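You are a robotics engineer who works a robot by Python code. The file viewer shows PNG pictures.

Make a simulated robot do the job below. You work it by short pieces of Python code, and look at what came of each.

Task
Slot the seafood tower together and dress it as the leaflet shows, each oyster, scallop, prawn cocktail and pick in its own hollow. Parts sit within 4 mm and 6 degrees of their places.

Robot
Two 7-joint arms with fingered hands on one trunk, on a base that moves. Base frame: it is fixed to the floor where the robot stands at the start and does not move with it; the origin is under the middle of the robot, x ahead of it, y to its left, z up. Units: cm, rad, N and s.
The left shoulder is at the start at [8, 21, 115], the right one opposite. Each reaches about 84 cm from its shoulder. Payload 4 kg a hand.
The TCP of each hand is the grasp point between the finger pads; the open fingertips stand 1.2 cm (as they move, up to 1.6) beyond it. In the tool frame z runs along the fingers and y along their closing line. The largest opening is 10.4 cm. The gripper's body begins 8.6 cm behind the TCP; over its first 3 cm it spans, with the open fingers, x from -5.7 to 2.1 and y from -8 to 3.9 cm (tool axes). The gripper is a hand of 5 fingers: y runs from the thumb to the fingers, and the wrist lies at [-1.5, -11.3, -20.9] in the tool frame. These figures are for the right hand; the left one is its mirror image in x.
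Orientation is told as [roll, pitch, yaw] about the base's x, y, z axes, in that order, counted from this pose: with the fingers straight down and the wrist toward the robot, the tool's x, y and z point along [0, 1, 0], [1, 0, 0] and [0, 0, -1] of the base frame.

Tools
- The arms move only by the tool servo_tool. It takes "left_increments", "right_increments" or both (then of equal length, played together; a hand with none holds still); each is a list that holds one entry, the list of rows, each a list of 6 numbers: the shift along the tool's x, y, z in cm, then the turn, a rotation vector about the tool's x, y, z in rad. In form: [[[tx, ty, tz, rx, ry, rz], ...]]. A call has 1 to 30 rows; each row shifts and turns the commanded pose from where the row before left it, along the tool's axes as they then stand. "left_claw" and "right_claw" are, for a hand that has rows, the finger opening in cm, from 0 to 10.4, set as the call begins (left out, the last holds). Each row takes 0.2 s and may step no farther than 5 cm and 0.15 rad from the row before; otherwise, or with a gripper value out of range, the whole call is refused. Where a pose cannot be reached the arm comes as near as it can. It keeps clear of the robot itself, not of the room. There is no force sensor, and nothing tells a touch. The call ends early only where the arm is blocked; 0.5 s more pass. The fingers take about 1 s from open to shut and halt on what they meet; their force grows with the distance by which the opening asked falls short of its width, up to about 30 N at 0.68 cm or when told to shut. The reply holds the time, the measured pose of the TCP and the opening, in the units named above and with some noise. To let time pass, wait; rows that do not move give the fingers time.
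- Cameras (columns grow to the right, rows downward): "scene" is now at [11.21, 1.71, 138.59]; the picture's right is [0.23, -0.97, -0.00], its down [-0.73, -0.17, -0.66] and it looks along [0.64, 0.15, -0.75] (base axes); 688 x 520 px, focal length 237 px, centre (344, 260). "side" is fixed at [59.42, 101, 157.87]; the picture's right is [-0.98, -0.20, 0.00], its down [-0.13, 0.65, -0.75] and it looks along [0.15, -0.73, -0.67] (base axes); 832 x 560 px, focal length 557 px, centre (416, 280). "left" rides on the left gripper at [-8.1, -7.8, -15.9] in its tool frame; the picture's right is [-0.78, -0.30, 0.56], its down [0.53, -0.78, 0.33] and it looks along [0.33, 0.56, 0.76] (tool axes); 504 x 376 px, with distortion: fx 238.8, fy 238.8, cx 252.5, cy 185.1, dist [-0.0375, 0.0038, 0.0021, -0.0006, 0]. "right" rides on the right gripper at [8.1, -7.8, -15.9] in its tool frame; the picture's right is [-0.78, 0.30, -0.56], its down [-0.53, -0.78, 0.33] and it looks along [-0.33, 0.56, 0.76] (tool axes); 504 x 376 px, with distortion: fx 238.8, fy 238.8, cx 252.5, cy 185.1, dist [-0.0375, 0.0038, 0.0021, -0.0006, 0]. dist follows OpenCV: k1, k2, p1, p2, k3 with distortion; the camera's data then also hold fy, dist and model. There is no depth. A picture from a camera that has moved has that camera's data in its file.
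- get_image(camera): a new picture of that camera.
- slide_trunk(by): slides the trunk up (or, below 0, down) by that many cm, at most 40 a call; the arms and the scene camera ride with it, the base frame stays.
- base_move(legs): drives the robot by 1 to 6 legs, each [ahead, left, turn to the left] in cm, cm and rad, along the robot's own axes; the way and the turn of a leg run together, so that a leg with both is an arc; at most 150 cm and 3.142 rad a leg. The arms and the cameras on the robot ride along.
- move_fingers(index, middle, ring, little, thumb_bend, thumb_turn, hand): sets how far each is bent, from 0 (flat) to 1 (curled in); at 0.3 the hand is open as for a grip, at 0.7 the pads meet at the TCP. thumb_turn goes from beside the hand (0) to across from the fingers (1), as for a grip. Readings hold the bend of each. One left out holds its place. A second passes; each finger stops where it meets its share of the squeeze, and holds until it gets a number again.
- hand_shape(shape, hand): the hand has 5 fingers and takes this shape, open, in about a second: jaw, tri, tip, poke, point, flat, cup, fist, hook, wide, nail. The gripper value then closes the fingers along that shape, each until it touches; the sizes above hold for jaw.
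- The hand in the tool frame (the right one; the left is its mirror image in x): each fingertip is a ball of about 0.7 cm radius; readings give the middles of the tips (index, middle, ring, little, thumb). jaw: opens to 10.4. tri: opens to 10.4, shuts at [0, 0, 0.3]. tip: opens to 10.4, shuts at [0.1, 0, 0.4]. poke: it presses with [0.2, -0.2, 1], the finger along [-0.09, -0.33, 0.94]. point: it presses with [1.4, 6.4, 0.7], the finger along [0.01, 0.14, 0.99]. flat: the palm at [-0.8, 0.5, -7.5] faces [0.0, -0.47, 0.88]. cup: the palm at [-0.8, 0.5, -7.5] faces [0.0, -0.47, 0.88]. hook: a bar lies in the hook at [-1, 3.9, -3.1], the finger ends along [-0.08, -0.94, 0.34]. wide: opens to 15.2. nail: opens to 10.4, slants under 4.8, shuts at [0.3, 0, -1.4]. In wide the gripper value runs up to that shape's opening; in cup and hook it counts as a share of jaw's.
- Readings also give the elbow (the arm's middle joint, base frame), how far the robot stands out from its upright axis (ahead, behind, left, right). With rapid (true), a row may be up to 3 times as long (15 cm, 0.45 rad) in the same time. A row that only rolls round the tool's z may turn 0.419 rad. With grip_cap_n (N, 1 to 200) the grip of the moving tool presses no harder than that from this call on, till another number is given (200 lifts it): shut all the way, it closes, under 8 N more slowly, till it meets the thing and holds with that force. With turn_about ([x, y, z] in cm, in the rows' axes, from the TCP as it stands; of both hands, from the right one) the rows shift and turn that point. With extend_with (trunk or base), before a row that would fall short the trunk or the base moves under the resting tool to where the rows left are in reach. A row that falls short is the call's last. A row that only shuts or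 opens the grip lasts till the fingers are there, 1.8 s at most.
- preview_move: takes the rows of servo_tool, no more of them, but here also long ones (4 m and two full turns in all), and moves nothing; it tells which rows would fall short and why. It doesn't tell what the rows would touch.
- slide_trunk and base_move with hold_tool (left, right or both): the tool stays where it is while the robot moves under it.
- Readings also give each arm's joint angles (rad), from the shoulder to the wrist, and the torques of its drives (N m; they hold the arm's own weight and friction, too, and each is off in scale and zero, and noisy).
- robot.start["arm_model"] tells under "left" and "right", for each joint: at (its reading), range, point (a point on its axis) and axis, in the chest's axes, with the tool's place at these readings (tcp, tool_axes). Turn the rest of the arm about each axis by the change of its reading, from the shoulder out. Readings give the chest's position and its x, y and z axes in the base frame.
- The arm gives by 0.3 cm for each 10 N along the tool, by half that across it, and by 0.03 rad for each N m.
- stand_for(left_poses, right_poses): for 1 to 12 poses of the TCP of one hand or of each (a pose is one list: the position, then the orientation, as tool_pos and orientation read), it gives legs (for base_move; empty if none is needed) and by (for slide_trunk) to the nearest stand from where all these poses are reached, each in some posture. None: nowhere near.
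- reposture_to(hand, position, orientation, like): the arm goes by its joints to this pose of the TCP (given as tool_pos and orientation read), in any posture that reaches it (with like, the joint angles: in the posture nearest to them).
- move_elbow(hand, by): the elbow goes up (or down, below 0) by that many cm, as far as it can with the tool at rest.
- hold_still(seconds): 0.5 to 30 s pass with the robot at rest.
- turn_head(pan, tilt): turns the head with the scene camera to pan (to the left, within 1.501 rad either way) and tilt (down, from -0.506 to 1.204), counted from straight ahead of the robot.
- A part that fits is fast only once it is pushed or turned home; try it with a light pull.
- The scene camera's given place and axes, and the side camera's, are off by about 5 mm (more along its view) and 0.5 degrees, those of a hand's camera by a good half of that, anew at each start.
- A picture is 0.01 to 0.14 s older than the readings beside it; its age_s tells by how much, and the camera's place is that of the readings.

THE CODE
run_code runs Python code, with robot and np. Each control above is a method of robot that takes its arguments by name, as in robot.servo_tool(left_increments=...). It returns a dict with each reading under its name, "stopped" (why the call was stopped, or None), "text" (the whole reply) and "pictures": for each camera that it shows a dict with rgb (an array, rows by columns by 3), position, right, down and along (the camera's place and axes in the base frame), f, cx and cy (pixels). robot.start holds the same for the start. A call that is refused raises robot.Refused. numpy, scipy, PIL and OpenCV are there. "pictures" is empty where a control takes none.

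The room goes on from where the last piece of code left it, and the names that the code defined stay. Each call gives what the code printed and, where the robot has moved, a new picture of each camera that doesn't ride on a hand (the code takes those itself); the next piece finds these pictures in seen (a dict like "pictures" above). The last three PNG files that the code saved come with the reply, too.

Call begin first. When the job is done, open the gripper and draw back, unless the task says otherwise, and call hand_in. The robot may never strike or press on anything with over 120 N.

Request:
begin()

```text
The code runs in /workdir/runs/start0.
time_s: 0.0
left_tool_pos: [47.57, 8.08, 102.82]
left_orientation: [0.003, 0.002, -0.001]
left_opening: 10.38
left_shape: jaw
left_bend: [0.3, 0.3, 0.3, 0.3, 0.3, 0.97]
left_fingertips: [[-0.55, 5.76, 0.29], [1.11, 5.95, 0.38], [2.81, 5.98, 0.0], [4.36, 5.73, -1.89], [0.04, -5.91, 0.17]]
left_joint angles: [-0.796, 0.991, 0.494, 1.906, -0.705, -2.014, -0.204]
left_joint torques: [0.05, 10.45, -0.97, 1.61, -0.02, 0.9, -0.01]
left_elbow: [24.18, 2.99, 97.04]
right_tool_pos: [51.26, -30.87, 107.54]
right_orientation: [0.002, 0.003, 0.0]
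right_opening: 10.35
right_shape: jaw
right_bend: [0.3, 0.3, 0.3, 0.3, 0.3, 0.97]
right_fingertips: [[0.52, 5.76, 0.31], [-1.1, 5.85, 0.43], [-2.81, 5.94, -0.04], [-4.32, 5.67, -1.9], [-0.01, -5.88, 0.2]]
right_joint angles: [0.714, 1.18, -0.463, 1.716, 0.735, -2.014, 0.223]
right_joint torques: [-0.62, 13.22, 2.15, 2.42, -0.26, 0.9, -0.25]
right_elbow: [27.91, -39.48, 101.62]
trunk travel left (down, up): [-52.5, 31.5]
robot x, y, heading: [0.12, -0.23, -0.006]
stands out: [58.9, 27.0, 30.0, 46.4]
chest position: [0.28, -0.19, 115.01]
chest axes: [[1.0, 0.0, -0.0027], [0.0, 1.0, 0.0012], [0.0027, -0.0012, 1.0]]
head pan, tilt: [0.236, 0.848]
at 0 s; pictures: scene, side
```

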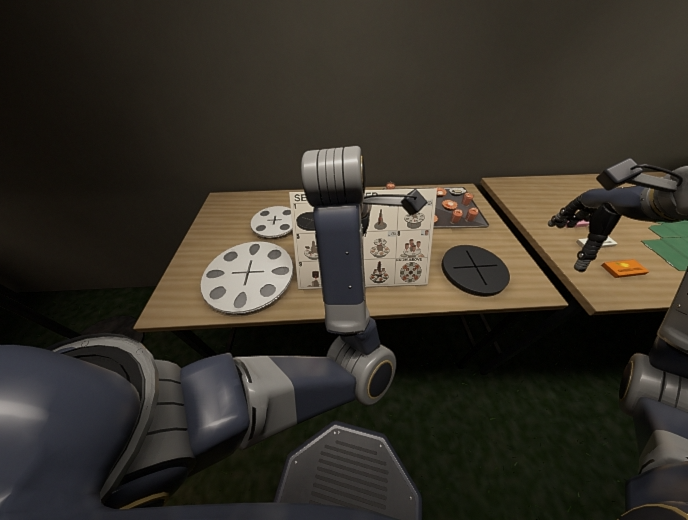

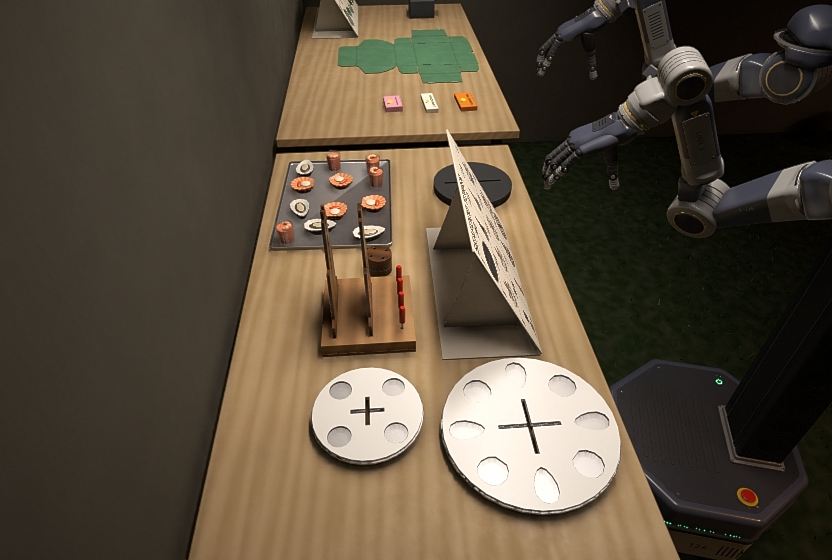

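```python
import numpy as np, cv2, json, time
from PIL import Image
from scipy.spatial.transform import Rotation as Rot
print(robot.start.keys())
print(json.dumps(robot.start['arm_model'],default=str)[:4000])
for c in ['left','right']:
    r=robot.get_image(camera=c)
    p=r['pictures'][c]
    print({k:v for k,v in p.items() if k!='rgb'})
    Image.fromarray(p['rgb']).resize((1008,752),Image.LANCZOS).save(c+'.png')
print(r['text'])
```

```text
dict_keys(['stopped', 'text', 'time_s', 'left_tool_pos', 'left_orientation', 'left_opening', 'left_shape', 'left_bend', 'left_fingertips', 'left_joint angles', 'left_joint torques', 'left_elbow', 'right_tool_pos', 'right_orientation', 'right_opening', 'right_shape', 'right_bend', 'right_fingertips', 'right_joint angles', 'right_joint torques', 'right_elbow', 'trunk travel left (down, up)', 'robot x, y, heading', 'stands out', 'chest position', 'chest axes', 'head pan, tilt', 'pictures', 'arm_model'])
{"left": {"at": [-0.79587, 0.99065, 0.4941, 1.90555, -0.70564, -2.01428, -0.2049], "range": [[-1.8675, 1.8675], [-1.15192, 2.16421], [-2.56563, 2.56563], [0.03491, 2.56563], [-2.86234, 2.86234], [-2.00713, 2.00713], [-3.00197, 3.00197]], "point": [[7.68, 21.14, 7.01], [7.7, 21.14, 0.01], [12.97, 15.75, -4.91], [23.94, 3.21, -17.85], [26.66, 6.13, -8.89], [35.72, 9.9, 8.99], [39.96, 9.89, 3.42]], "axis": [[-0.0027, 0.0012, 1.0], [-0.7145, -0.6996, -0.0011], [-0.5866, 0.5982, 0.5459], [-0.4482, -0.8012, 0.3963], [-0.4444, -0.185, -0.8765], [0.1618, -0.9789, 0.1245], [-0.6052, 0.0012, 0.7961]], "slides": [false, false, false, false, false, false, false], "tcp": [47.16, 8.37, -11.88], "tool_axes": [[0.0001, 1.0, -0.0014], [1.0, -0.0001, 0.0042], [0.0042, -0.0014, -1.0]]}, "right": {"at": [0.71384, 1.17984, -0.46286, 1.71566, 0.73409, -2.01481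, 0.22393], "range": [[-1.8675, 1.8675], [-1.15192, 2.16421], [-2.56563, 2.56563], [0.03491, 2.56563], [-2.86234, 2.86234], [-2.00713, 2.00713], [-3.00197, 3.00197]], "point": [[7.68, -20.86, 7.06], [7.69, -20.86, 0.06], [13.99, -26.32, -3.35], [27.6, -39.27, -12.95], [30.29, -36.17, -4.05], [39.29, -32.05, 13.79], [43.52, -32.06, 8.22]], "axis": [[0.0027, -0.0012, -1.0], [-0.6547, -0.7559, -0.0008], [0.6999, -0.6057, -0.3784], [-0.4583, -0.7872, 0.4126], [0.4411, 0.2016, 0.8745], [0.1767, -0.9749, 0.1356], [0.6052, -0.0011, -0.7961]], "slides": [false, false, false, false, false, false, false], "tcp": [50.72, -30.58, -7.09], "tool_axes": [[0.0002, 1.0, -0.0012], [1.0, -0.0002, 0.0042], [0.0042, -0.0012, -1.0]]}}
{'position': array([3.9730e+01, 3.0000e-02, 1.1889e+02]), 'right': array([-0.2959, -0.7753, -0.558 ]), 'down': array([-0.7769,  0.5352, -0.3316]), 'along': array([ 0.5557,  0.3354, -0.7607]), 'f': 238.8, 'cx': 252.5, 'cy': 185.1, 'fy': 238.8, 'dist': array([-0.0375,  0.0038,  0.0021, -0.0006,  0.    ]), 'model': 'radial', 'age_s': 0.049}
{'position': array([ 43.53, -22.87, 123.54]), 'right': array([ 0.2971, -0.7764,  0.5558]), 'down': array([-0.7772, -0.5348, -0.3316]), 'along': array([ 0.5548, -0.3334, -0.7622]), 'f': 238.8, 'cx': 252.5, 'cy': 185.1, 'fy': 238.8, 'dist': array([-0.0375,  0.0038,  0.0021, -0.0006,  0.    ]), 'model': 'radial', 'age_s': 0.03}
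taken
at 0 s; pictures: left.png, right.png
```

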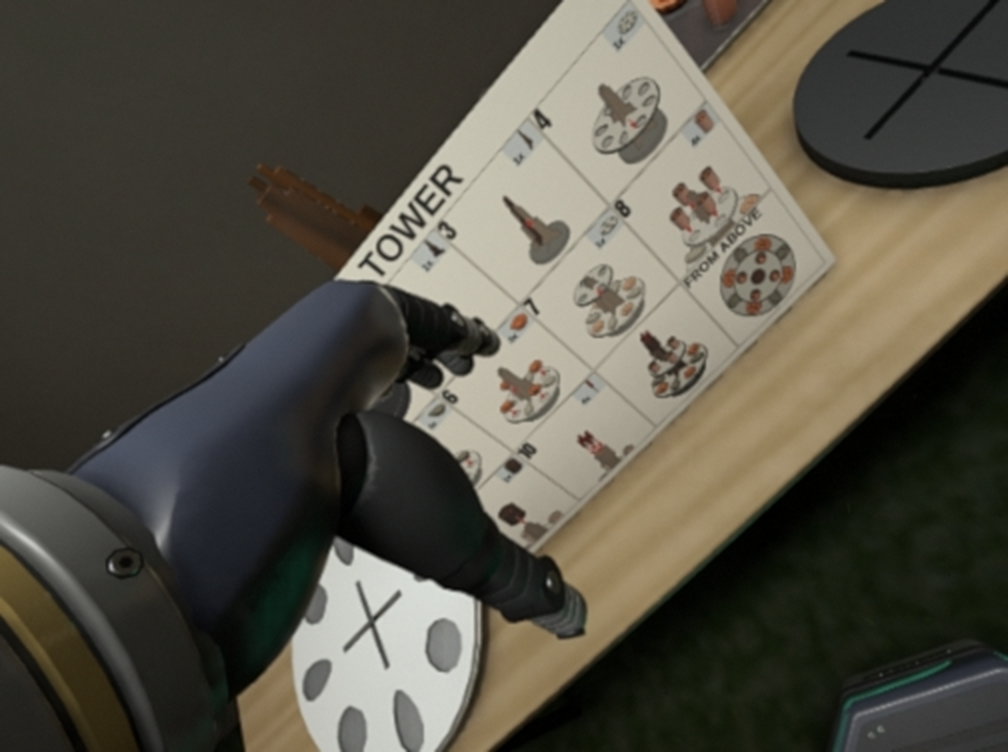

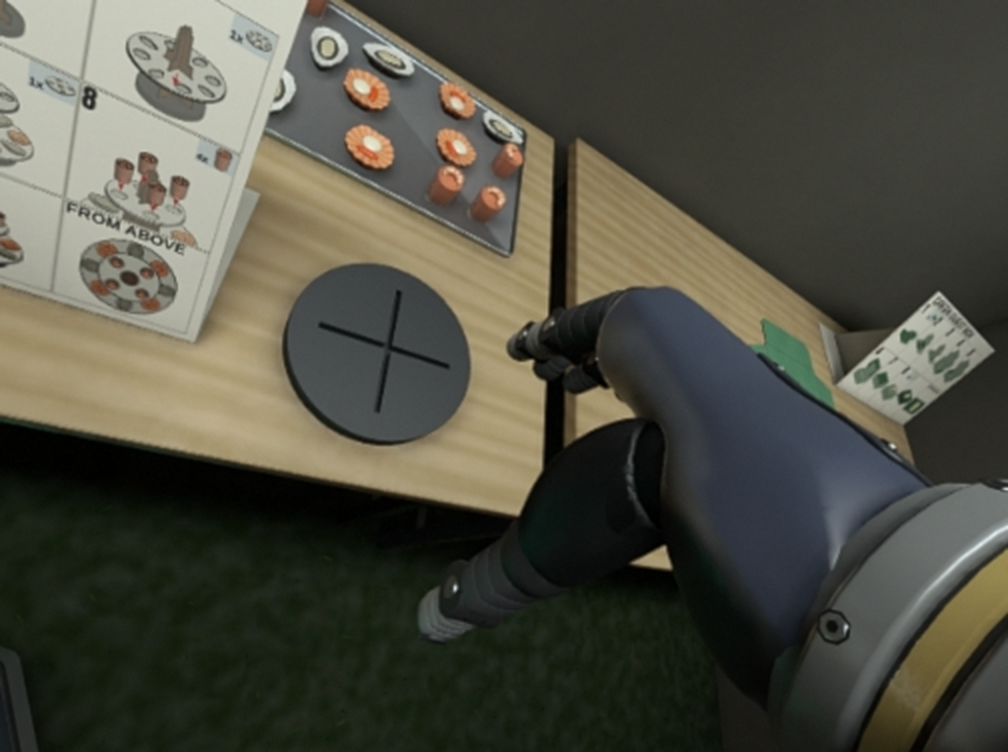

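```python
open('/workdir/h.py','w').write('''
import numpy as np, cv2, json, time, pickle
from PIL import Image, ImageDraw
from scipy.spatial.transform import Rotation as Rot
np.set_printoptions(precision=2,suppress=True,linewidth=160)
R0=np.array([[0,1,0],[1,0,0],[0,0,-1.]]).T
def o2R(o): return Rot.from_euler('xyz',o).as_matrix()@R0
def R2o(R): return Rot.from_matrix(R@R0.T).as_euler('xyz')
def nrm(v):
    v=np.array(v,float); return v/np.linalg.norm(v)
def camR(p):
    M=np.array([p['right'],p['down'],p['along']],float).T
    u,s,vt=np.linalg.svd(M); return u@vt
def camK(p):
    return np.array([[p['f'],0,p['cx']],[0,p.get('fy',p['f']),p['cy']],[0,0,1.]]), np.array(p.get('dist',np.zeros(5)),float)
def ray(p,uv):
    K,d=camK(p)
    n=cv2.undistortPointsIter(np.array([[uv]],float),K,d,None,None,(3,50,1e-9))[0,0] if hasattr(cv2,'undistortPointsIter') else cv2.undistortPoints(np.array([[uv]],float),K,d)[0,0]
    return np.array(p['position'],float), nrm(camR(p)@np.array([n[0],n[1],1]))
def onz(p,uv,z):
    o,d=ray(p,uv); return o+d*(z-o[2])/d[2]
def onplane(p,uv,pt,n):
    o,d=ray(p,uv); n=np.array(n,float); return o+d*((np.array(pt)-o)@n)/(d@n)
def proj(p,P):
    P=np.atleast_2d(np.array(P,float)); K,d=camK(p)
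    q=(P-np.array(p['position']))@camR(p)
    x=q[:,0]/q[:,2]; y=q[:,1]/q[:,2]; r2=x*x+y*y
    f=1+d[0]*r2+d[1]*r2*r2+d[4]*r2**3
    xd=x*f+2*d[2]*x*y+d[3]*(r2+2*x*x); yd=y*f+d[2]*(r2+2*y*y)+2*d[3]*x*y
    o=np.stack([K[0,0]*xd+K[0,2],K[1,1]*yd+K[1,2]],1)
    o[q[:,2]<=0]=-1e4
    return o
def tri(*obs):
    A=np.zeros((3,3));b=np.zeros(3);rs=[]
    for p,uv in obs:
        o,d=ray(p,uv); M=np.eye(3)-np.outer(d,d); A+=M;b+=M@o;rs.append((o,M))
    X=np.linalg.solve(A,b)
    return X,np.array([np.linalg.norm(M@(X-o)) for o,M in rs])
def crop(p,box,s,name,pts=None,grid=0,gain=1):
    rgb=p['rgb'] if isinstance(p,dict) else p
    if box is None: box=(0,0,rgb.shape[1],rgb.shape[0])
    x0,y0,x1,y1=[int(v) for v in box]
    if gain!=1: rgb=(255*(rgb/255.)**(1/gain)).astype(np.uint8)
    im=Image.fromarray(rgb).crop((x0,y0,x1,y1)).resize((int((x1-x0)*s),int((y1-y0)*s)),Image.BICUBIC)
    d=ImageDraw.Draw(im)
    if grid:
        for x in range((x0//grid+1)*grid,x1,grid):
            X=(x-x0+.5)*s; d.line([X,0,X,8],fill=(0,255,255)); d.text((X+2,8),str(x),fill=(0,255,255))
            for y in range((y0//grid+1)*grid,y1,grid):
                Y=(y-y0+.5)*s; d.line([X-2,Y,X+2,Y],fill=(0,255,255)); d.line([X,Y-2,X,Y+2],fill=(0,255,255))
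        for y in range((y0//grid+1)*grid,y1,grid):
            Y=(y-y0+.5)*s; d.line([0,Y,8,Y],fill=(0,255,255)); d.text((10,Y-4),str(y),fill=(0,255,255))
    if pts is not None:
        for u,v in np.atleast_2d(pts):
            X=(u-x0+.5)*s;Y=(v-y0+.5)*s; d.ellipse([X-1.5,Y-1.5,X+1.5,Y+1.5],fill=(0,255,0))
    if name: im.save(name)
    return im
def warp(p,origin,ex,ey,w,h,s):
    # picture of a plane: origin is top-left, ex to the right, ey down; w,h in cm; s px per cm
    U,V=np.meshgrid((np.arange(int(w*s))+.5)/s,(np.arange(int(h*s))+.5)/s)
    P=np.array(origin,float)+U.reshape(-1,1)*np.array(ex,float)+V.reshape(-1,1)*np.array(ey,float)
    q=proj(p,P).astype(np.float32)
    return cv2.remap(p['rgb'],q[:,0].reshape(U.shape),q[:,1].reshape(U.shape),cv2.INTER_CUBIC)
def top(p,z,xr,yr,s,name=None,grid=2,gain=1,pts=None):
    # view from above: up is +x, left is +y
    a=warp(p,[xr[1],yr[1],z],[0,-1,0],[-1,0,0],yr[1]-yr[0],xr[1]-xr[0],s)
    if gain!=1: a=(255*(a/255.)**(1/gain)).astype(np.uint8)
    im=Image.fromarray(a); d=ImageDraw.Draw(im)
    if grid:
        xs=np.arange(np.ceil(xr[0]/grid)*grid,xr[1],grid); ys=np.arange(np.ceil(yr[0]/grid)*grid,yr[1],grid)
        for x in xs:
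            Y=(xr[1]-x)*s; d.text((2,Y-5),"%g"%x,fill=(0,255,255))
            for y in ys:
                X=(yr[1]-y)*s; d.line([X-2,Y,X+2,Y],fill=(0,255,255)); d.line([X,Y-2,X,Y+2],fill=(0,255,255))
        for y in ys: d.text(((yr[1]-y)*s-5,2),"%g"%y,fill=(0,255,255))
    if pts is not None:
        for q in np.atleast_2d(pts):
            X=(yr[1]-q[1])*s;Y=(xr[1]-q[0])*s; d.ellipse([X-1.5,Y-1.5,X+1.5,Y+1.5],fill=(0,255,0))
    if name: im.save(name)
    return im
def hcat(ims,name):
    W=sum(i.width for i in ims);H=max(i.height for i in ims);o=Image.new('RGB',(W,H));x=0
    for i in ims: o.paste(i,(x,0));x+=i.width
    if name:o.save(name)
    return o
def vcat(ims,name):
    W=max(i.width for i in ims);H=sum(i.height for i in ims);o=Image.new('RGB',(W,H));y=0
    for i in ims: o.paste(i,(0,y));y+=i.height
    if name:o.save(name)
    return o
''')
exec(open('/workdir/h.py').read())
S0=robot.start['pictures']['scene']; D0=robot.start['pictures']['side']
print({k:v for k,v in S0.items() if k!='rgb'});print({k:v for k,v in D0.items() if k!='rgb'})
for n,a,b in [('big',(248,272),(530,426)),('small',(274,220),(367,410)),('base',(475,266),(472,181)),('leaf BL',(298,288),(541,351)),('leaf TL',(290,191),(473,250)),('leaf TR',(437,187),(447,131)),('table NR',(568,306),(509,145))]:
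    print(n,*tri((S0,a),(D0,b)))
crop(D0,(250,120,560,380),4,'a.png',grid=20)
crop(D0,(290,340,640,530),3.5,'b.png',grid=20)
```

```text
{'position': array([ 11.21,   1.71, 138.59]), 'right': array([ 0.23, -0.97, -0.  ]), 'down': array([-0.73, -0.17, -0.66]), 'along': array([ 0.64,  0.15, -0.75]), 'f': 236.7, 'cx': 344.0, 'cy': 260.0, 'age_s': 0.028}
{'position': array([ 59.42, 101.  , 157.87]), 'right': array([-0.98, -0.2 ,  0.  ]), 'down': array([-0.13,  0.65, -0.75]), 'along': array([ 0.15, -0.73, -0.67]), 'f': 556.8, 'cx': 416.0, 'cy': 280.0, 'age_s': 0.048}
big [51.41 44.39 76.64] [0. 0.]
small [78.91 47.26 76.77] [0.41 0.41]
base [ 70.82 -29.07  77.66] [0.11 0.11]
leaf BL [50.01 26.23 75.56] [0.13 0.13]
leaf TL [ 64.59  30.15 101.38] [0.07 0.07]
leaf TR [ 75.51  -9.88 101.55] [0.16 0.16]
table NR [ 62.8  -55.61  75.4 ] [0.04 0.04]
at 0 s; pictures: a.png, b.png
```

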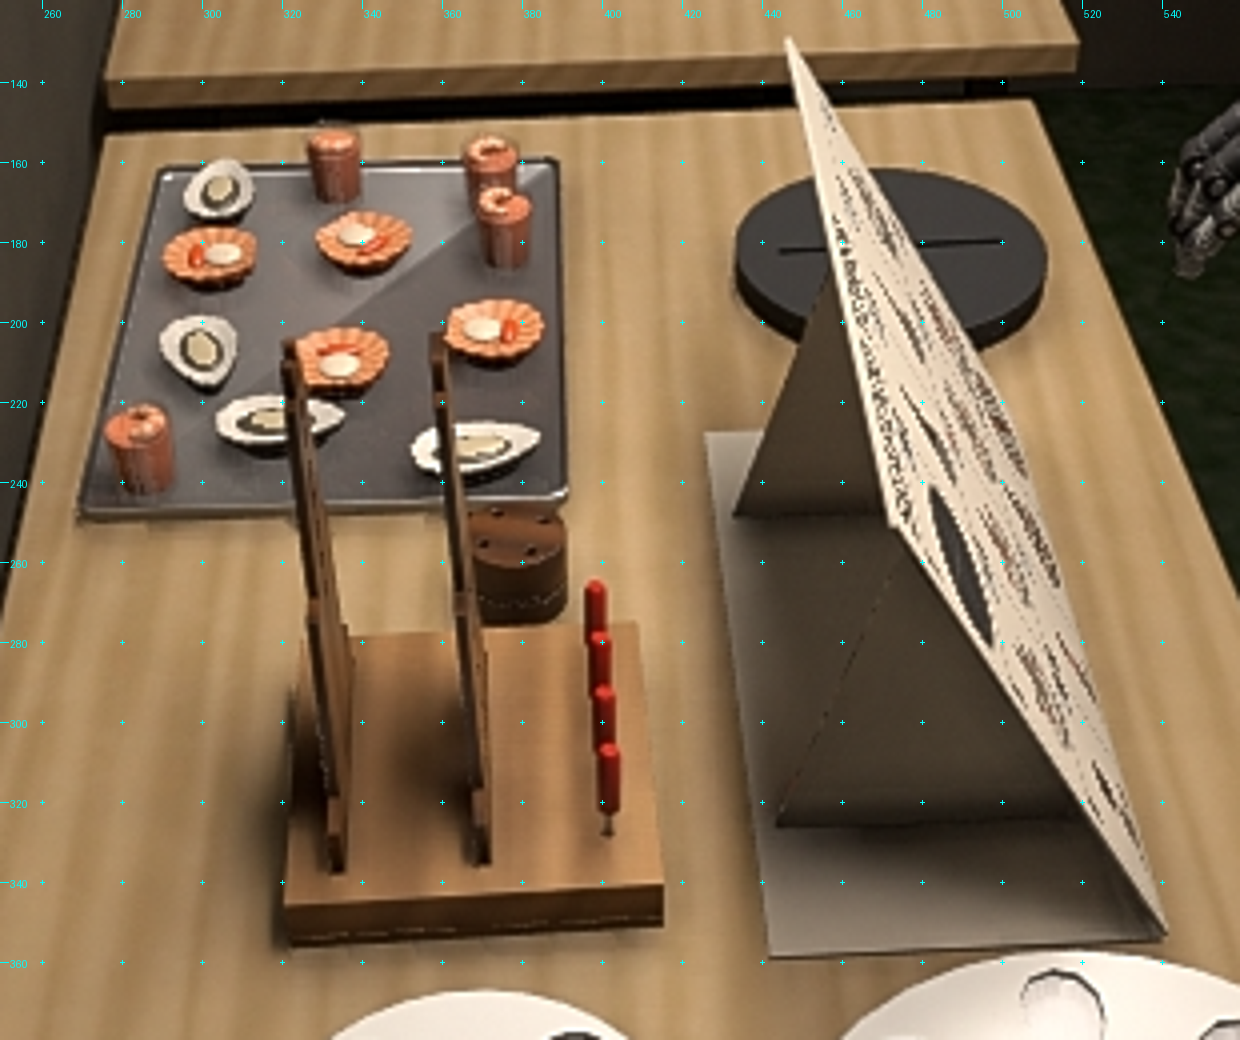

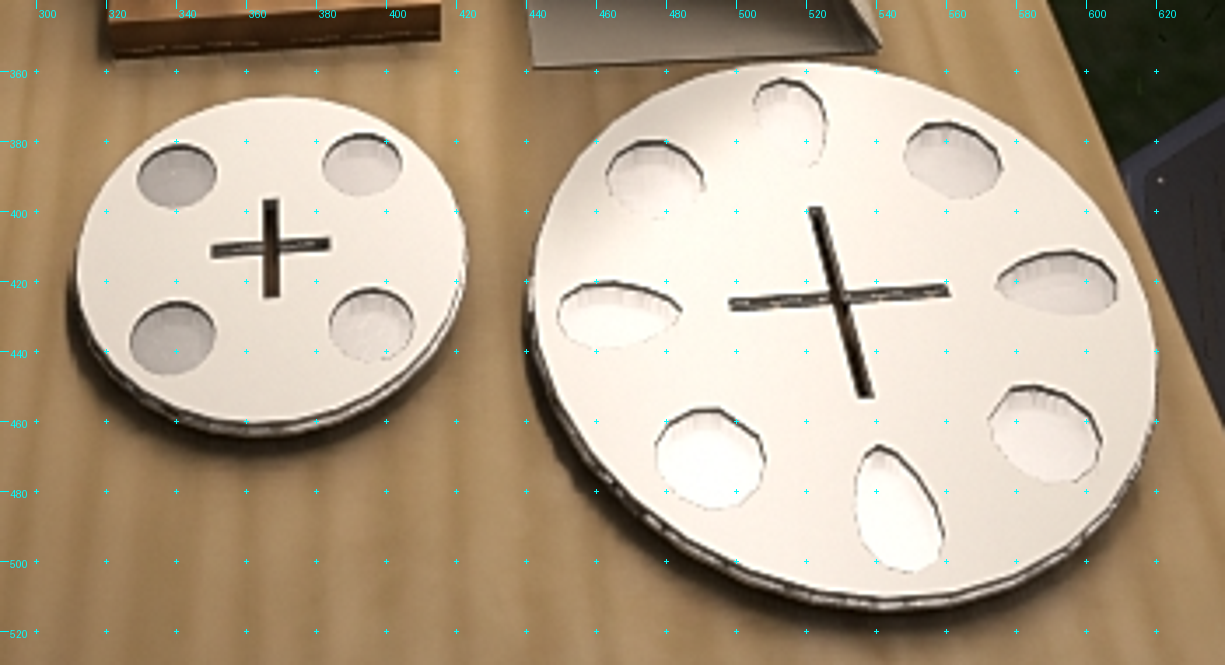

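```python
open('/workdir/m.py','w').write('''
ST={}
def upd(r):
    for k,v in r.items():
        if k not in('pictures','text','stopped','arm_model'): ST[k]=v
    if r.get('stopped'): print('STOPPED:',r['stopped'])
    return r
def pose(h): return np.array(ST[h+'_tool_pos'],float), o2R(ST[h+'_orientation'])
def mkrows(p0,R0_,p1,R1,st=3.0,sr=0.12,nmin=1):
    rv=Rot.from_matrix(R0_.T@R1).as_rotvec()
    n=int(max(nmin,np.ceil(np.linalg.norm(p1-p0)/st-1e-6),np.ceil(np.linalg.norm(rv)/sr-1e-6)))
    rows=[];R=R0_.copy()
    for i in range(n):
        rows.append(list(R.T@((p1-p0)/n))+list(rv/n)); R=R@Rot.from_rotvec(rv/n).as_matrix()
    return [[float(x) for x in r] for r in rows]
def pathrows(h,wps,st=3.0,sr=0.12,start=None):
    p,R=pose(h) if start is None else start; rows=[]
    for q,Q in wps:
        q=p if q is None else np.array(q,float); Q=R if Q is None else Q
        rows+=mkrows(p,R,q,Q,st,sr); p,R=q,Q
    return rows,p,R
def prev(h,wps,st=4.5,sr=0.14):
    p,R=pose(h); rows=[]
    n=max(1,30//len(wps))
    for q,Q in wps:
        q=p if q is None else np.array(q,float); Q=R if Q is None else Q
        rr=mkrows(p,R,q,Q,st,sr)
        if len(rr)>n: rr=mkrows(p,R,q,Q,999,99,n)
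        rows+=rr; p,R=q,Q
    r=robot.preview_move(**{h+'_increments':[rows]}); print(len(rows),'rows:',r['text']); return r
def status(h,p=None,R=None):
    q,Q=pose(h); s='%s pos %s ori %s open %.2f'%(h,q,np.round(ST[h+'_orientation'],3),ST[h+'_opening'])
    if p is not None: s+=' err %s %.3f'%(q-p,np.linalg.norm(Rot.from_matrix(R.T@Q).as_rotvec()))
    print(s,'q',np.array(ST[h+'_joint angles']),'t %.0f'%ST['time_s'])
def pic(c):
    r=robot.get_image(camera=c); upd(r); return r['pictures'][c]
''')
exec(open('/workdir/m.py').read())
upd(robot.start)
p,R=pose('left')
prev('left',[(p+[-3,0,8],None),([40,40,112],None)])
rows,_,_=pathrows('left',[(p+[-3,0,8],None),([40,42,112],None)])
r=upd(robot.servo_tool(left_increments=[rows])); print(r['text'])
```

```text
10 rows: every row is in reach
left fingertips at the last pose, as now bent (base frame): [[45.7, 39.6, 111.7], [45.8, 41.3, 111.6], [45.9, 43.0, 112.0], [45.6, 44.5, 113.9], [34.0, 40.2, 111.8]]
time_s: 4.1
left_tool_pos: [40.07, 42.07, 112.05]
left_orientation: [0.003, 0.002, -0.001]
left_opening: 10.38
left_shape: jaw
left_bend: [0.3, 0.3, 0.3, 0.3, 0.3, 0.97]
left_fingertips: [[-0.55, 5.76, 0.29], [1.11, 5.95, 0.38], [2.81, 5.98, 0.0], [4.36, 5.73, -1.89], [0.04, -5.91, 0.17]]
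left_joint angles: [-0.141, 1.983, 1.201, 1.749, -1.384, -1.881, -1.553]
left_joint torques: [0.35, 9.13, -2.95, -2.47, 0.59, 0.0, -0.03]
left_elbow: [35.04, 15.27, 126.23]
right_tool_pos: [51.42, -30.78, 107.67]
right_orientation: [0.002, 0.003, 0.0]
right_opening: 10.35
right_shape: jaw
right_bend: [0.3, 0.3, 0.3, 0.3, 0.3, 0.97]
right_fingertips: [[0.52, 5.76, 0.31], [-1.1, 5.85, 0.43], [-2.81, 5.94, -0.04], [-4.32, 5.67, -1.9], [-0.01, -5.88, 0.2]]
right_joint angles: [0.71, 1.18, -0.457, 1.714, 0.731, -2.018, 0.222]
right_joint torques: [-0.47, 12.73, 2.5, 2.41, -0.24, 0.89, -0.25]
right_elbow: [27.9, -39.39, 101.93]
left joints allow a turn about the tool's z of: [0.0, -2.793]
trunk travel left (down, up): [-52.5, 31.5]
robot x, y, heading: [0.12, -0.23, -0.006]
stands out: [58.9, 27.0, 48.4, 46.3]
chest position: [0.31, -0.09, 114.91]
chest axes: [[1.0, 0.0, -0.0027], [0.0, 1.0, 0.0002], [0.0027, -0.0002, 1.0]]
head pan, tilt: [0.236, 0.848]
at 4 s; pictures: scene, side
```

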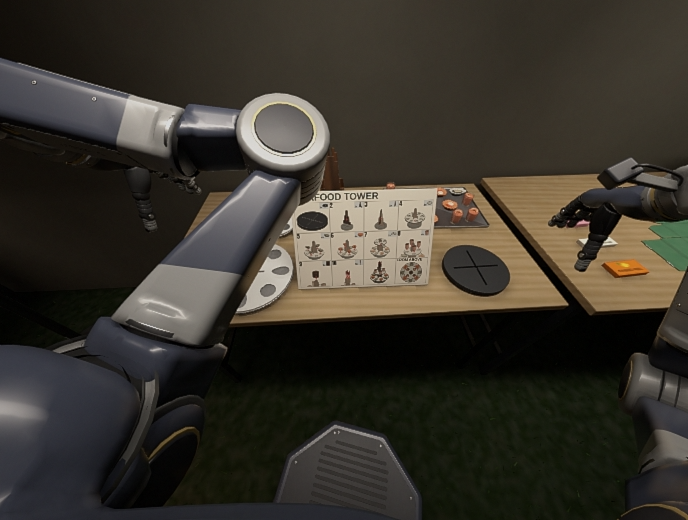

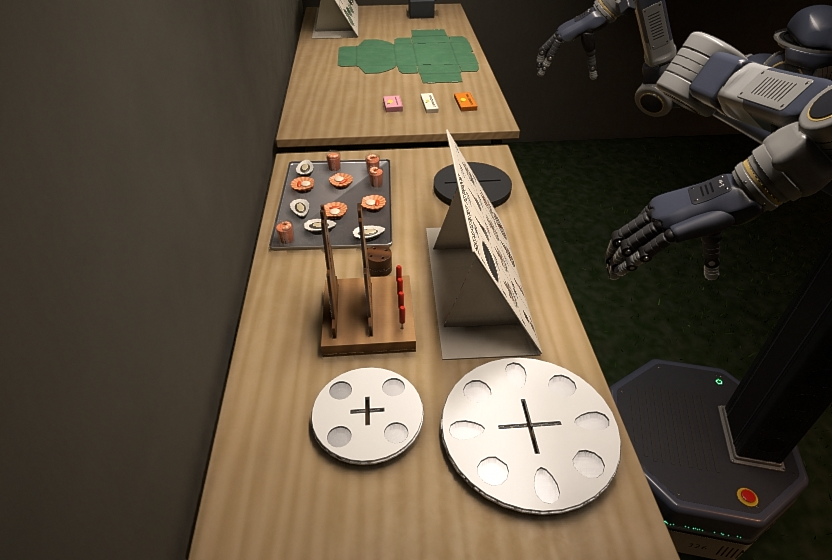

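```python
open('/workdir/k.py','w').write('''
from scipy.optimize import least_squares
AM=robot.start['arm_model']
def rotm(a,t):
    K=np.array([[0,-a[2],a[1]],[a[2],0,-a[0]],[-a[1],a[0],0]]); return np.eye(3)+np.sin(t)*K+(1-np.cos(t))*K@K
_A={h:dict(at=np.array(AM[h]['at']),rg=np.array(AM[h]['range']),pt=np.array(AM[h]['point']),ax=np.array([nrm(a) for a in AM[h]['axis']]),tcp=np.array(AM[h]['tcp']),T=Rot.from_matrix(np.array(AM[h]['tool_axes']).T).as_matrix()) for h in('left','right')}
def chest(): return np.array(ST['chest position'],float), np.array(ST['chest axes'],float).T
def mkchest(x,y,hd,z): return np.array([x,y,z],float), rotm([0,0,1],hd)
def fk(h,q,ch=None,full=False):
    A=_A[h]; t,R=chest() if ch is None else ch; t=t.copy();R=R.copy(); pts=[];axs=[]
    for i in range(7):
        p=R@A['pt'][i]+t; a=R@A['ax'][i]; pts.append(p);axs.append(a)
        M=rotm(a,q[i]-A['at'][i]); t=M@(t-p)+p; R=M@R
    P=R@A['tcp']+t; Q=R@A['T']
    return (P,Q,np.array(pts),np.array(axs)) if full else (P,Q)
def ik1(h,P,Q,q0,ch=None,it=60,cen=0.0):
    rg=_A[h]['rg']; q=np.clip(np.array(q0,float),rg[:,0],rg[:,1]); mid=rg.mean(1); half=(rg[:,1]-rg[:,0])/2
    for k in range(it):
        p,R,pts,axs=fk(h,q,ch,True)
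        e=np.r_[(P-p)/30,Rot.from_matrix(Q@R.T).as_rotvec()]
        J=np.vstack([np.cross(axs,p-pts).T/30,axs.T])
        W=np.ones(7)
        for _ in range(3):
            Jw=J*W; Ji=Jw.T@np.linalg.inv(Jw@Jw.T+1e-4*np.eye(6)); dq=W*(Ji@e)
            bad=((q>=rg[:,1]-1e-6)&(dq>0))|((q<=rg[:,0]+1e-6)&(dq<0))
            if not bad.any():break
            W[bad]=0
        if cen and k<it-10:
            g=-cen*((q-mid)/half)**7; dq=dq+W*((np.eye(7)-Ji@Jw)@g)
        m=np.abs(dq).max()
        if m>0.4: dq*=0.4/m
        q=np.clip(q+dq,rg[:,0],rg[:,1])
        if not cen and np.linalg.norm(e)<1e-4:break
    p,R=fk(h,q,ch); e=np.linalg.norm(P-p)+30*np.linalg.norm(Rot.from_matrix(Q@R.T).as_rotvec())
    return q,e
def margin(h,q):
    rg=_A[h]['rg']; return np.minimum(q-rg[:,0],rg[:,1]-q).min()
def ik(h,P,Q,ch=None,n=12,q0=None,seed=0):
    rg=_A[h]['rg']; rs=np.random.RandomState(seed); out=[]
    for i in range(n):
        s=(np.array(ST[h+'_joint angles']) if q0 is None else q0) if i==0 else rs.uniform(rg[:,0]*.8,rg[:,1]*.8)
        q,e=ik1(h,np.array(P,float),Q,s,ch,60,0.4)
        if e<0.3 and not any(np.abs(q-o[1]).max()<0.3 for o in out): out.append((margin(h,q),q,fk(h,q,ch,True)[2][3],i==0))
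    return sorted(out,key=lambda o:-o[0])
CAM={}
for h,s in(('right',1),('left',-1)):
    M=np.array([[-0.7764,0.2971*s,-0.5558*s],[-0.5348*s,-0.7772,0.3316],[-0.3334*s,0.5548,0.7622]]).T
    u,_,vt=np.linalg.svd(M); CAM[h]=(np.array([8.1*s,-7.8,-15.9]),u@vt)
def lookpose(h,cpos,target,roll=0,up=(0,0,1)):
    a=nrm(np.array(target,float)-cpos); r=nrm(np.cross(a,up)); d=np.cross(a,r)
    C=np.array([r,d,a]).T@rotm([0,0,1],roll); R=C@CAM[h][1].T
    return np.array(cpos,float)-R@CAM[h][0],R
''')
exec(open('/workdir/k.py').read())
for h in('left','right'):
    P,Q=fk(h,ST[h+'_joint angles']); print(P,R2o(Q),pose(h)[0])
    pp=pic(h); p,R=pose(h); print(R.T@(pp['position']-p)); print(np.round(R.T@camR(pp),4).tolist())
LB=np.array([50.01,26.23,75.56]);LT=np.array([64.59,30.15,101.38]);LR=np.array([75.51,-9.88,101.55])
lex=nrm(LR-LT);lup=nrm(LT-LB);ln=np.cross(lex,lup);print(ln)
c=LB+lex*24+lup*14
for roll in (-0.9,-0.6,-0.3,0,0.3,0.6):
    P,Q=lookpose('right',c+ln*31,c,roll)
    print(roll,P,R2o(Q),[(round(o[0],2),o[1],o[2],o[3]) for o in ik('right',P,Q,n=6)][:2])
```

```text
[ 39.69  42.31 112.08] [ 0. -0.  0.] [ 40.07  42.07 112.05]
[ -7.99  -7.92 -15.81]
[[-0.7776, 0.5333, 0.3331], [-0.2958, -0.7778, 0.5546], [0.5549, 0.3327, 0.7625]]
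[ 51.02 -30.67 107.74] [ 0. -0. -0.] [ 51.42 -30.78 107.67]
[  8.13  -7.98 -15.81]
[[-0.7753, -0.536, -0.334], [0.2969, -0.7761, 0.5564], [-0.5575, 0.3322, 0.7608]]
[-0.83 -0.23  0.5 ]
-0.9 [52.8  -0.61 91.67] [-0.07 -0.34  0.73] [(np.float64(0.74), array([ 0.46,  0.64, -0.96,  1.83,  0.53, -1.15,  0.  ]), array([ 22.45, -30.  ,  90.17]), True), (np.float64(0.74), array([ 0.67,  1.4 , -1.72,  1.83,  0.64, -0.68,  0.82]), array([ 30.05, -40.84, 110.16]), False)]
-0.6 [52.26  0.09 91.09] [ 0.19 -0.43  0.48] [(np.float64(0.7), array([ 0.45,  0.45, -0.87,  1.86,  0.47, -1.03,  0.13]), array([ 18.08, -27.6 ,  87.4 ]), True), (np.float64(0.7), array([ 0.73,  1.28, -1.76,  1.86,  0.39, -0.63,  1.19]), array([ 28.19, -41.68, 106.76]), False)]
-0.3 [51.81  0.99 90.74] [ 0.47 -0.45  0.2 ] [(np.float64(0.68), array([-0.08,  0.22, -0.21,  1.88,  0.39, -0.95,  0.14]), array([ 12.57, -21.04,  85.22]), False), (np.float64(0.68), array([ 0.43,  0.29, -0.81,  1.88,  0.4 , -0.9 ,  0.31]), array([ 14.  , -25.34,  85.8 ]), True)]
0 [51.49  2.   90.67] [ 0.75 -0.4  -0.06] [(np.float64(0.68), array([ 0.38,  0.16, -0.76,  1.89,  0.29, -0.74,  0.56]), array([ 10.51, -23.49,  85.08]), True), (np.float64(0.68), array([-0.55,  0.12,  0.26,  1.89,  0.33, -0.78,  0.38]), array([  9.18, -19.68,  84.92]), False)]
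0.3 [51.33  3.03 90.86] [ 1.   -0.29 -0.3 ] [(np.float64(0.69), array([ 0.32,  0.07, -0.75,  1.88,  0.08, -0.6 ,  0.95]), array([  8.06, -22.44,  84.91]), True), (np.float64(0.69), array([-1.  ,  0.06,  0.62,  1.88,  0.13, -0.61,  0.82]), array([  7.12, -20.24,  84.89]), False)]
0.6 [51.34  3.99 91.31] [ 1.21 -0.13 -0.5 ] [(np.float64(0.71), array([ 0.25,  0.03, -0.77,  1.86, -0.29, -0.53,  1.55]), array([  7.05, -22.18,  84.91]), True), (np.float64(0.71), array([ 0.62,  0.05, -1.16,  1.86, -0.31, -0.54,  1.6 ]), array([  7.43, -22.83,  84.93]), False)]
at 4 s; pictures: none, as the robot has not moved
```

```python
open('/workdir/m.py','a').write('''
def go(h,wps,st=3.0,sr=0.12,claw=None,cap=None,quiet=False,pad=0,start=None,**kw):
    rows,p,R=pathrows(h,wps,st,sr,start); rows+=[[0.]*6]*pad
    first=True
    while rows:
        a={h+'_increments':[rows[:30]]}; rows=rows[30:]
        if claw is not None and first: a[h+'_claw']=float(claw)
        if cap is not None and first: a['grip_cap_n']=cap
        first=False
        r=upd(robot.servo_tool(**a,**kw))
        t=r['text'].split('time_s')[0].strip()
        if t: print('>>',t)
        if r.get('stopped') : break
    if not quiet: status(h,p,R)
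    return r
''')
exec(open('/workdir/m.py').read().replace('ST={}',''))
P,Q=lookpose('right',c+ln*31,c,-0.6)
prev('right',[([47,-15,101],None),(P,Q)])
r=go('right',[([47,-15,101],None),(P,Q)])
L1=pic('right')
a=warp(L1,LT-lex*1+lup*1,lex,-lup,44,32,30); Image.fromarray(a).save('a.png'); crop(L1,None,2,'b.png')
```

```text
9 rows: every row is in reach
right fingertips at the last pose, as now bent (base frame): [[56.5, 3.1, 93.3], [57.5, 1.8, 92.9], [58.3, 0.2, 93.0], [58.4, -1.8, 94.4], [47.4, -2.3, 88.3]]
right pos [52.13 -0.05 90.96] ori [ 0.18 -0.43  0.49] open 10.38 err [-0.13 -0.14 -0.13] 0.010 q [ 0.76  0.89 -1.48  1.87  0.5  -0.81  0.65] t 7
at 7 s; pictures: scene, side, a.png, b.png
```

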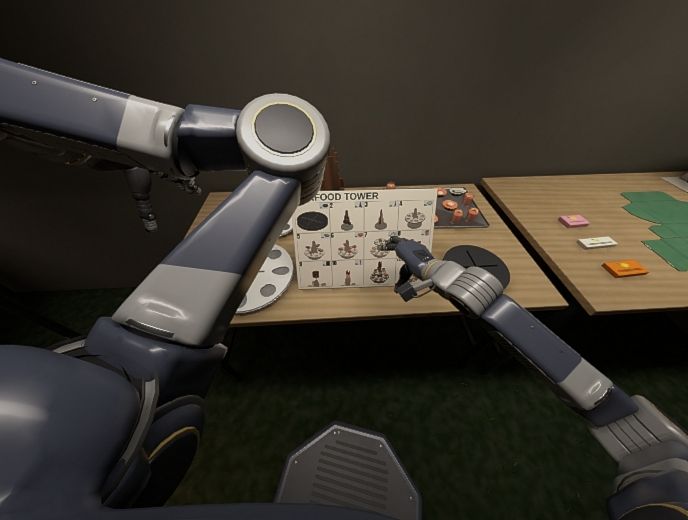

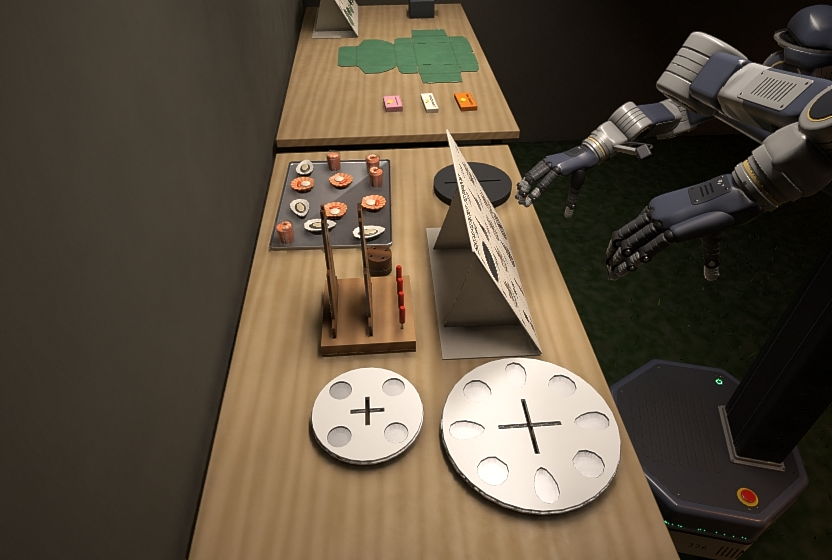

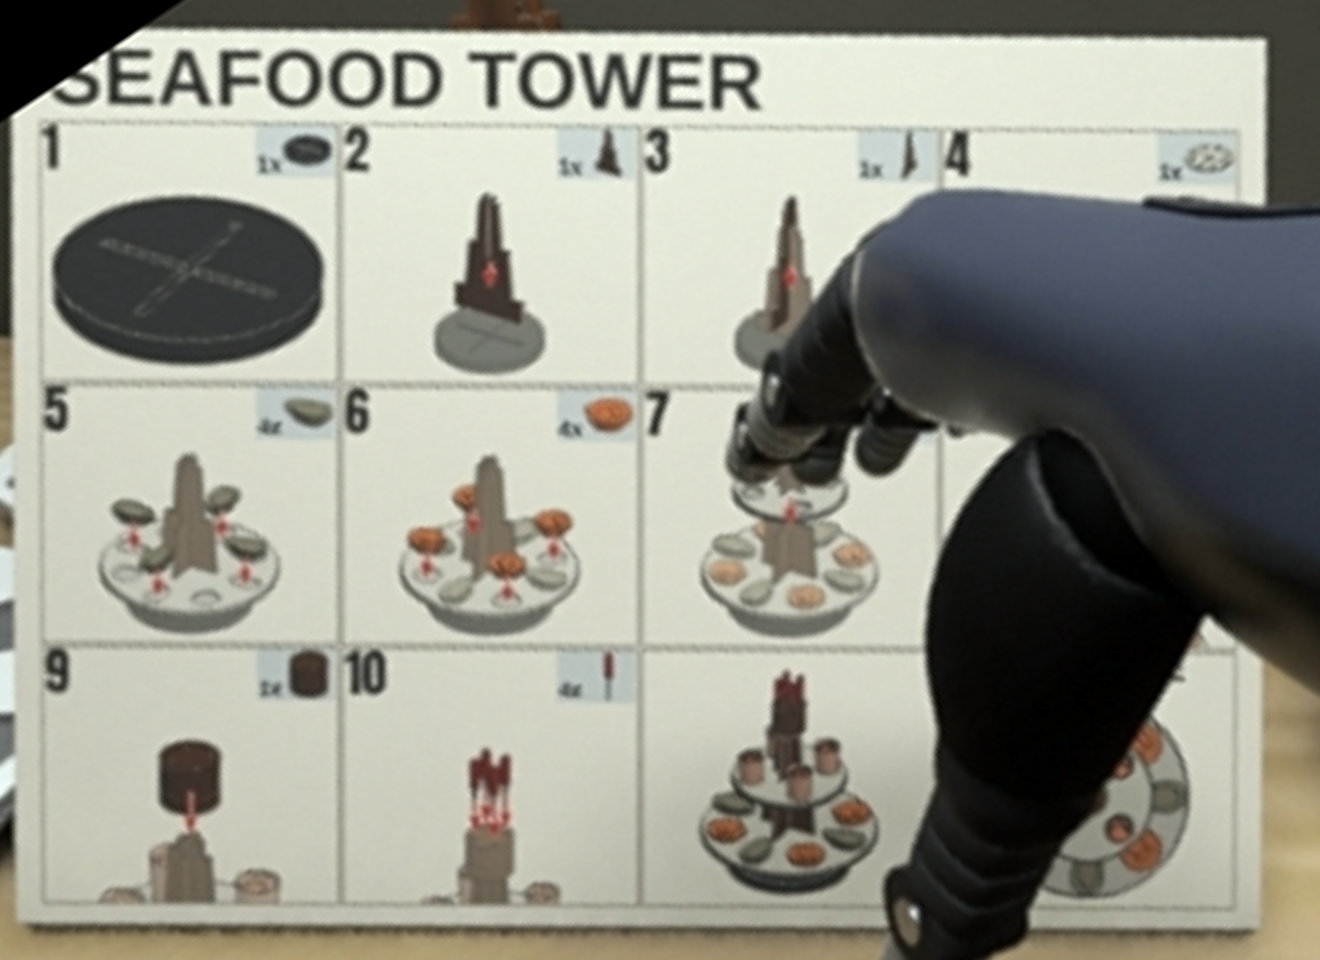

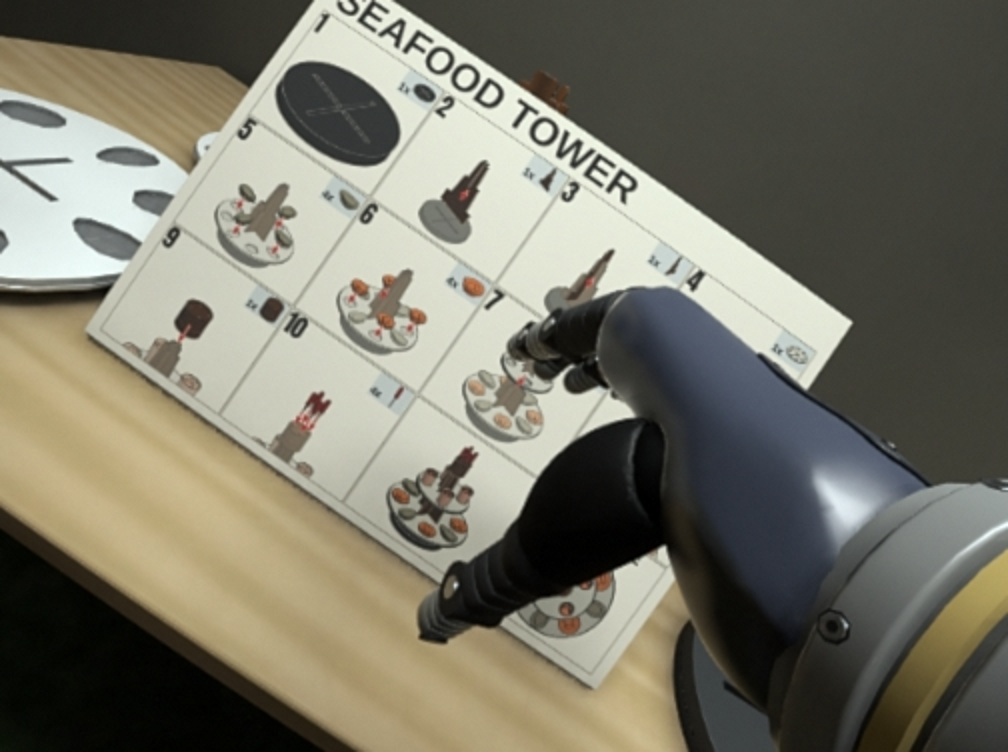

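```python
P,Q=pose('right')
r=go('right',[(P+lex*10+ln*-2+lup*-0,None)])
L2=pic('right')
r=go('right',[(P+lex*23+ln*-4+lup*-1,None)])
L3=pic('right')
a=warp(L2,LT+lex*10-lup*2,lex,-lup,22,19,55); Image.fromarray(a).save('a.png')
a=warp(L3,LT+lex*20-lup*2,lex,-lup,22,29,40); Image.fromarray(a).save('b.png')
crop(L3,None,2,'c.png')
```

```text
right pos [56.29 -9.03 90.  ] ori [ 0.18 -0.43  0.48] open 10.38 err [-0.14  0.22  0.01] 0.005 q [ 0.98  1.06 -1.57  1.74  0.91 -0.57  0.36] t 9
right pos [ 60.86 -21.51  88.22] ori [ 0.18 -0.43  0.48] open 10.38 err [-0.17 -0.04  0.05] 0.001 q [ 1.1   1.14 -1.55  1.42  1.73 -0.54 -0.48] t 10
at 10 s; pictures: scene, side, a.png, b.png, c.png
```

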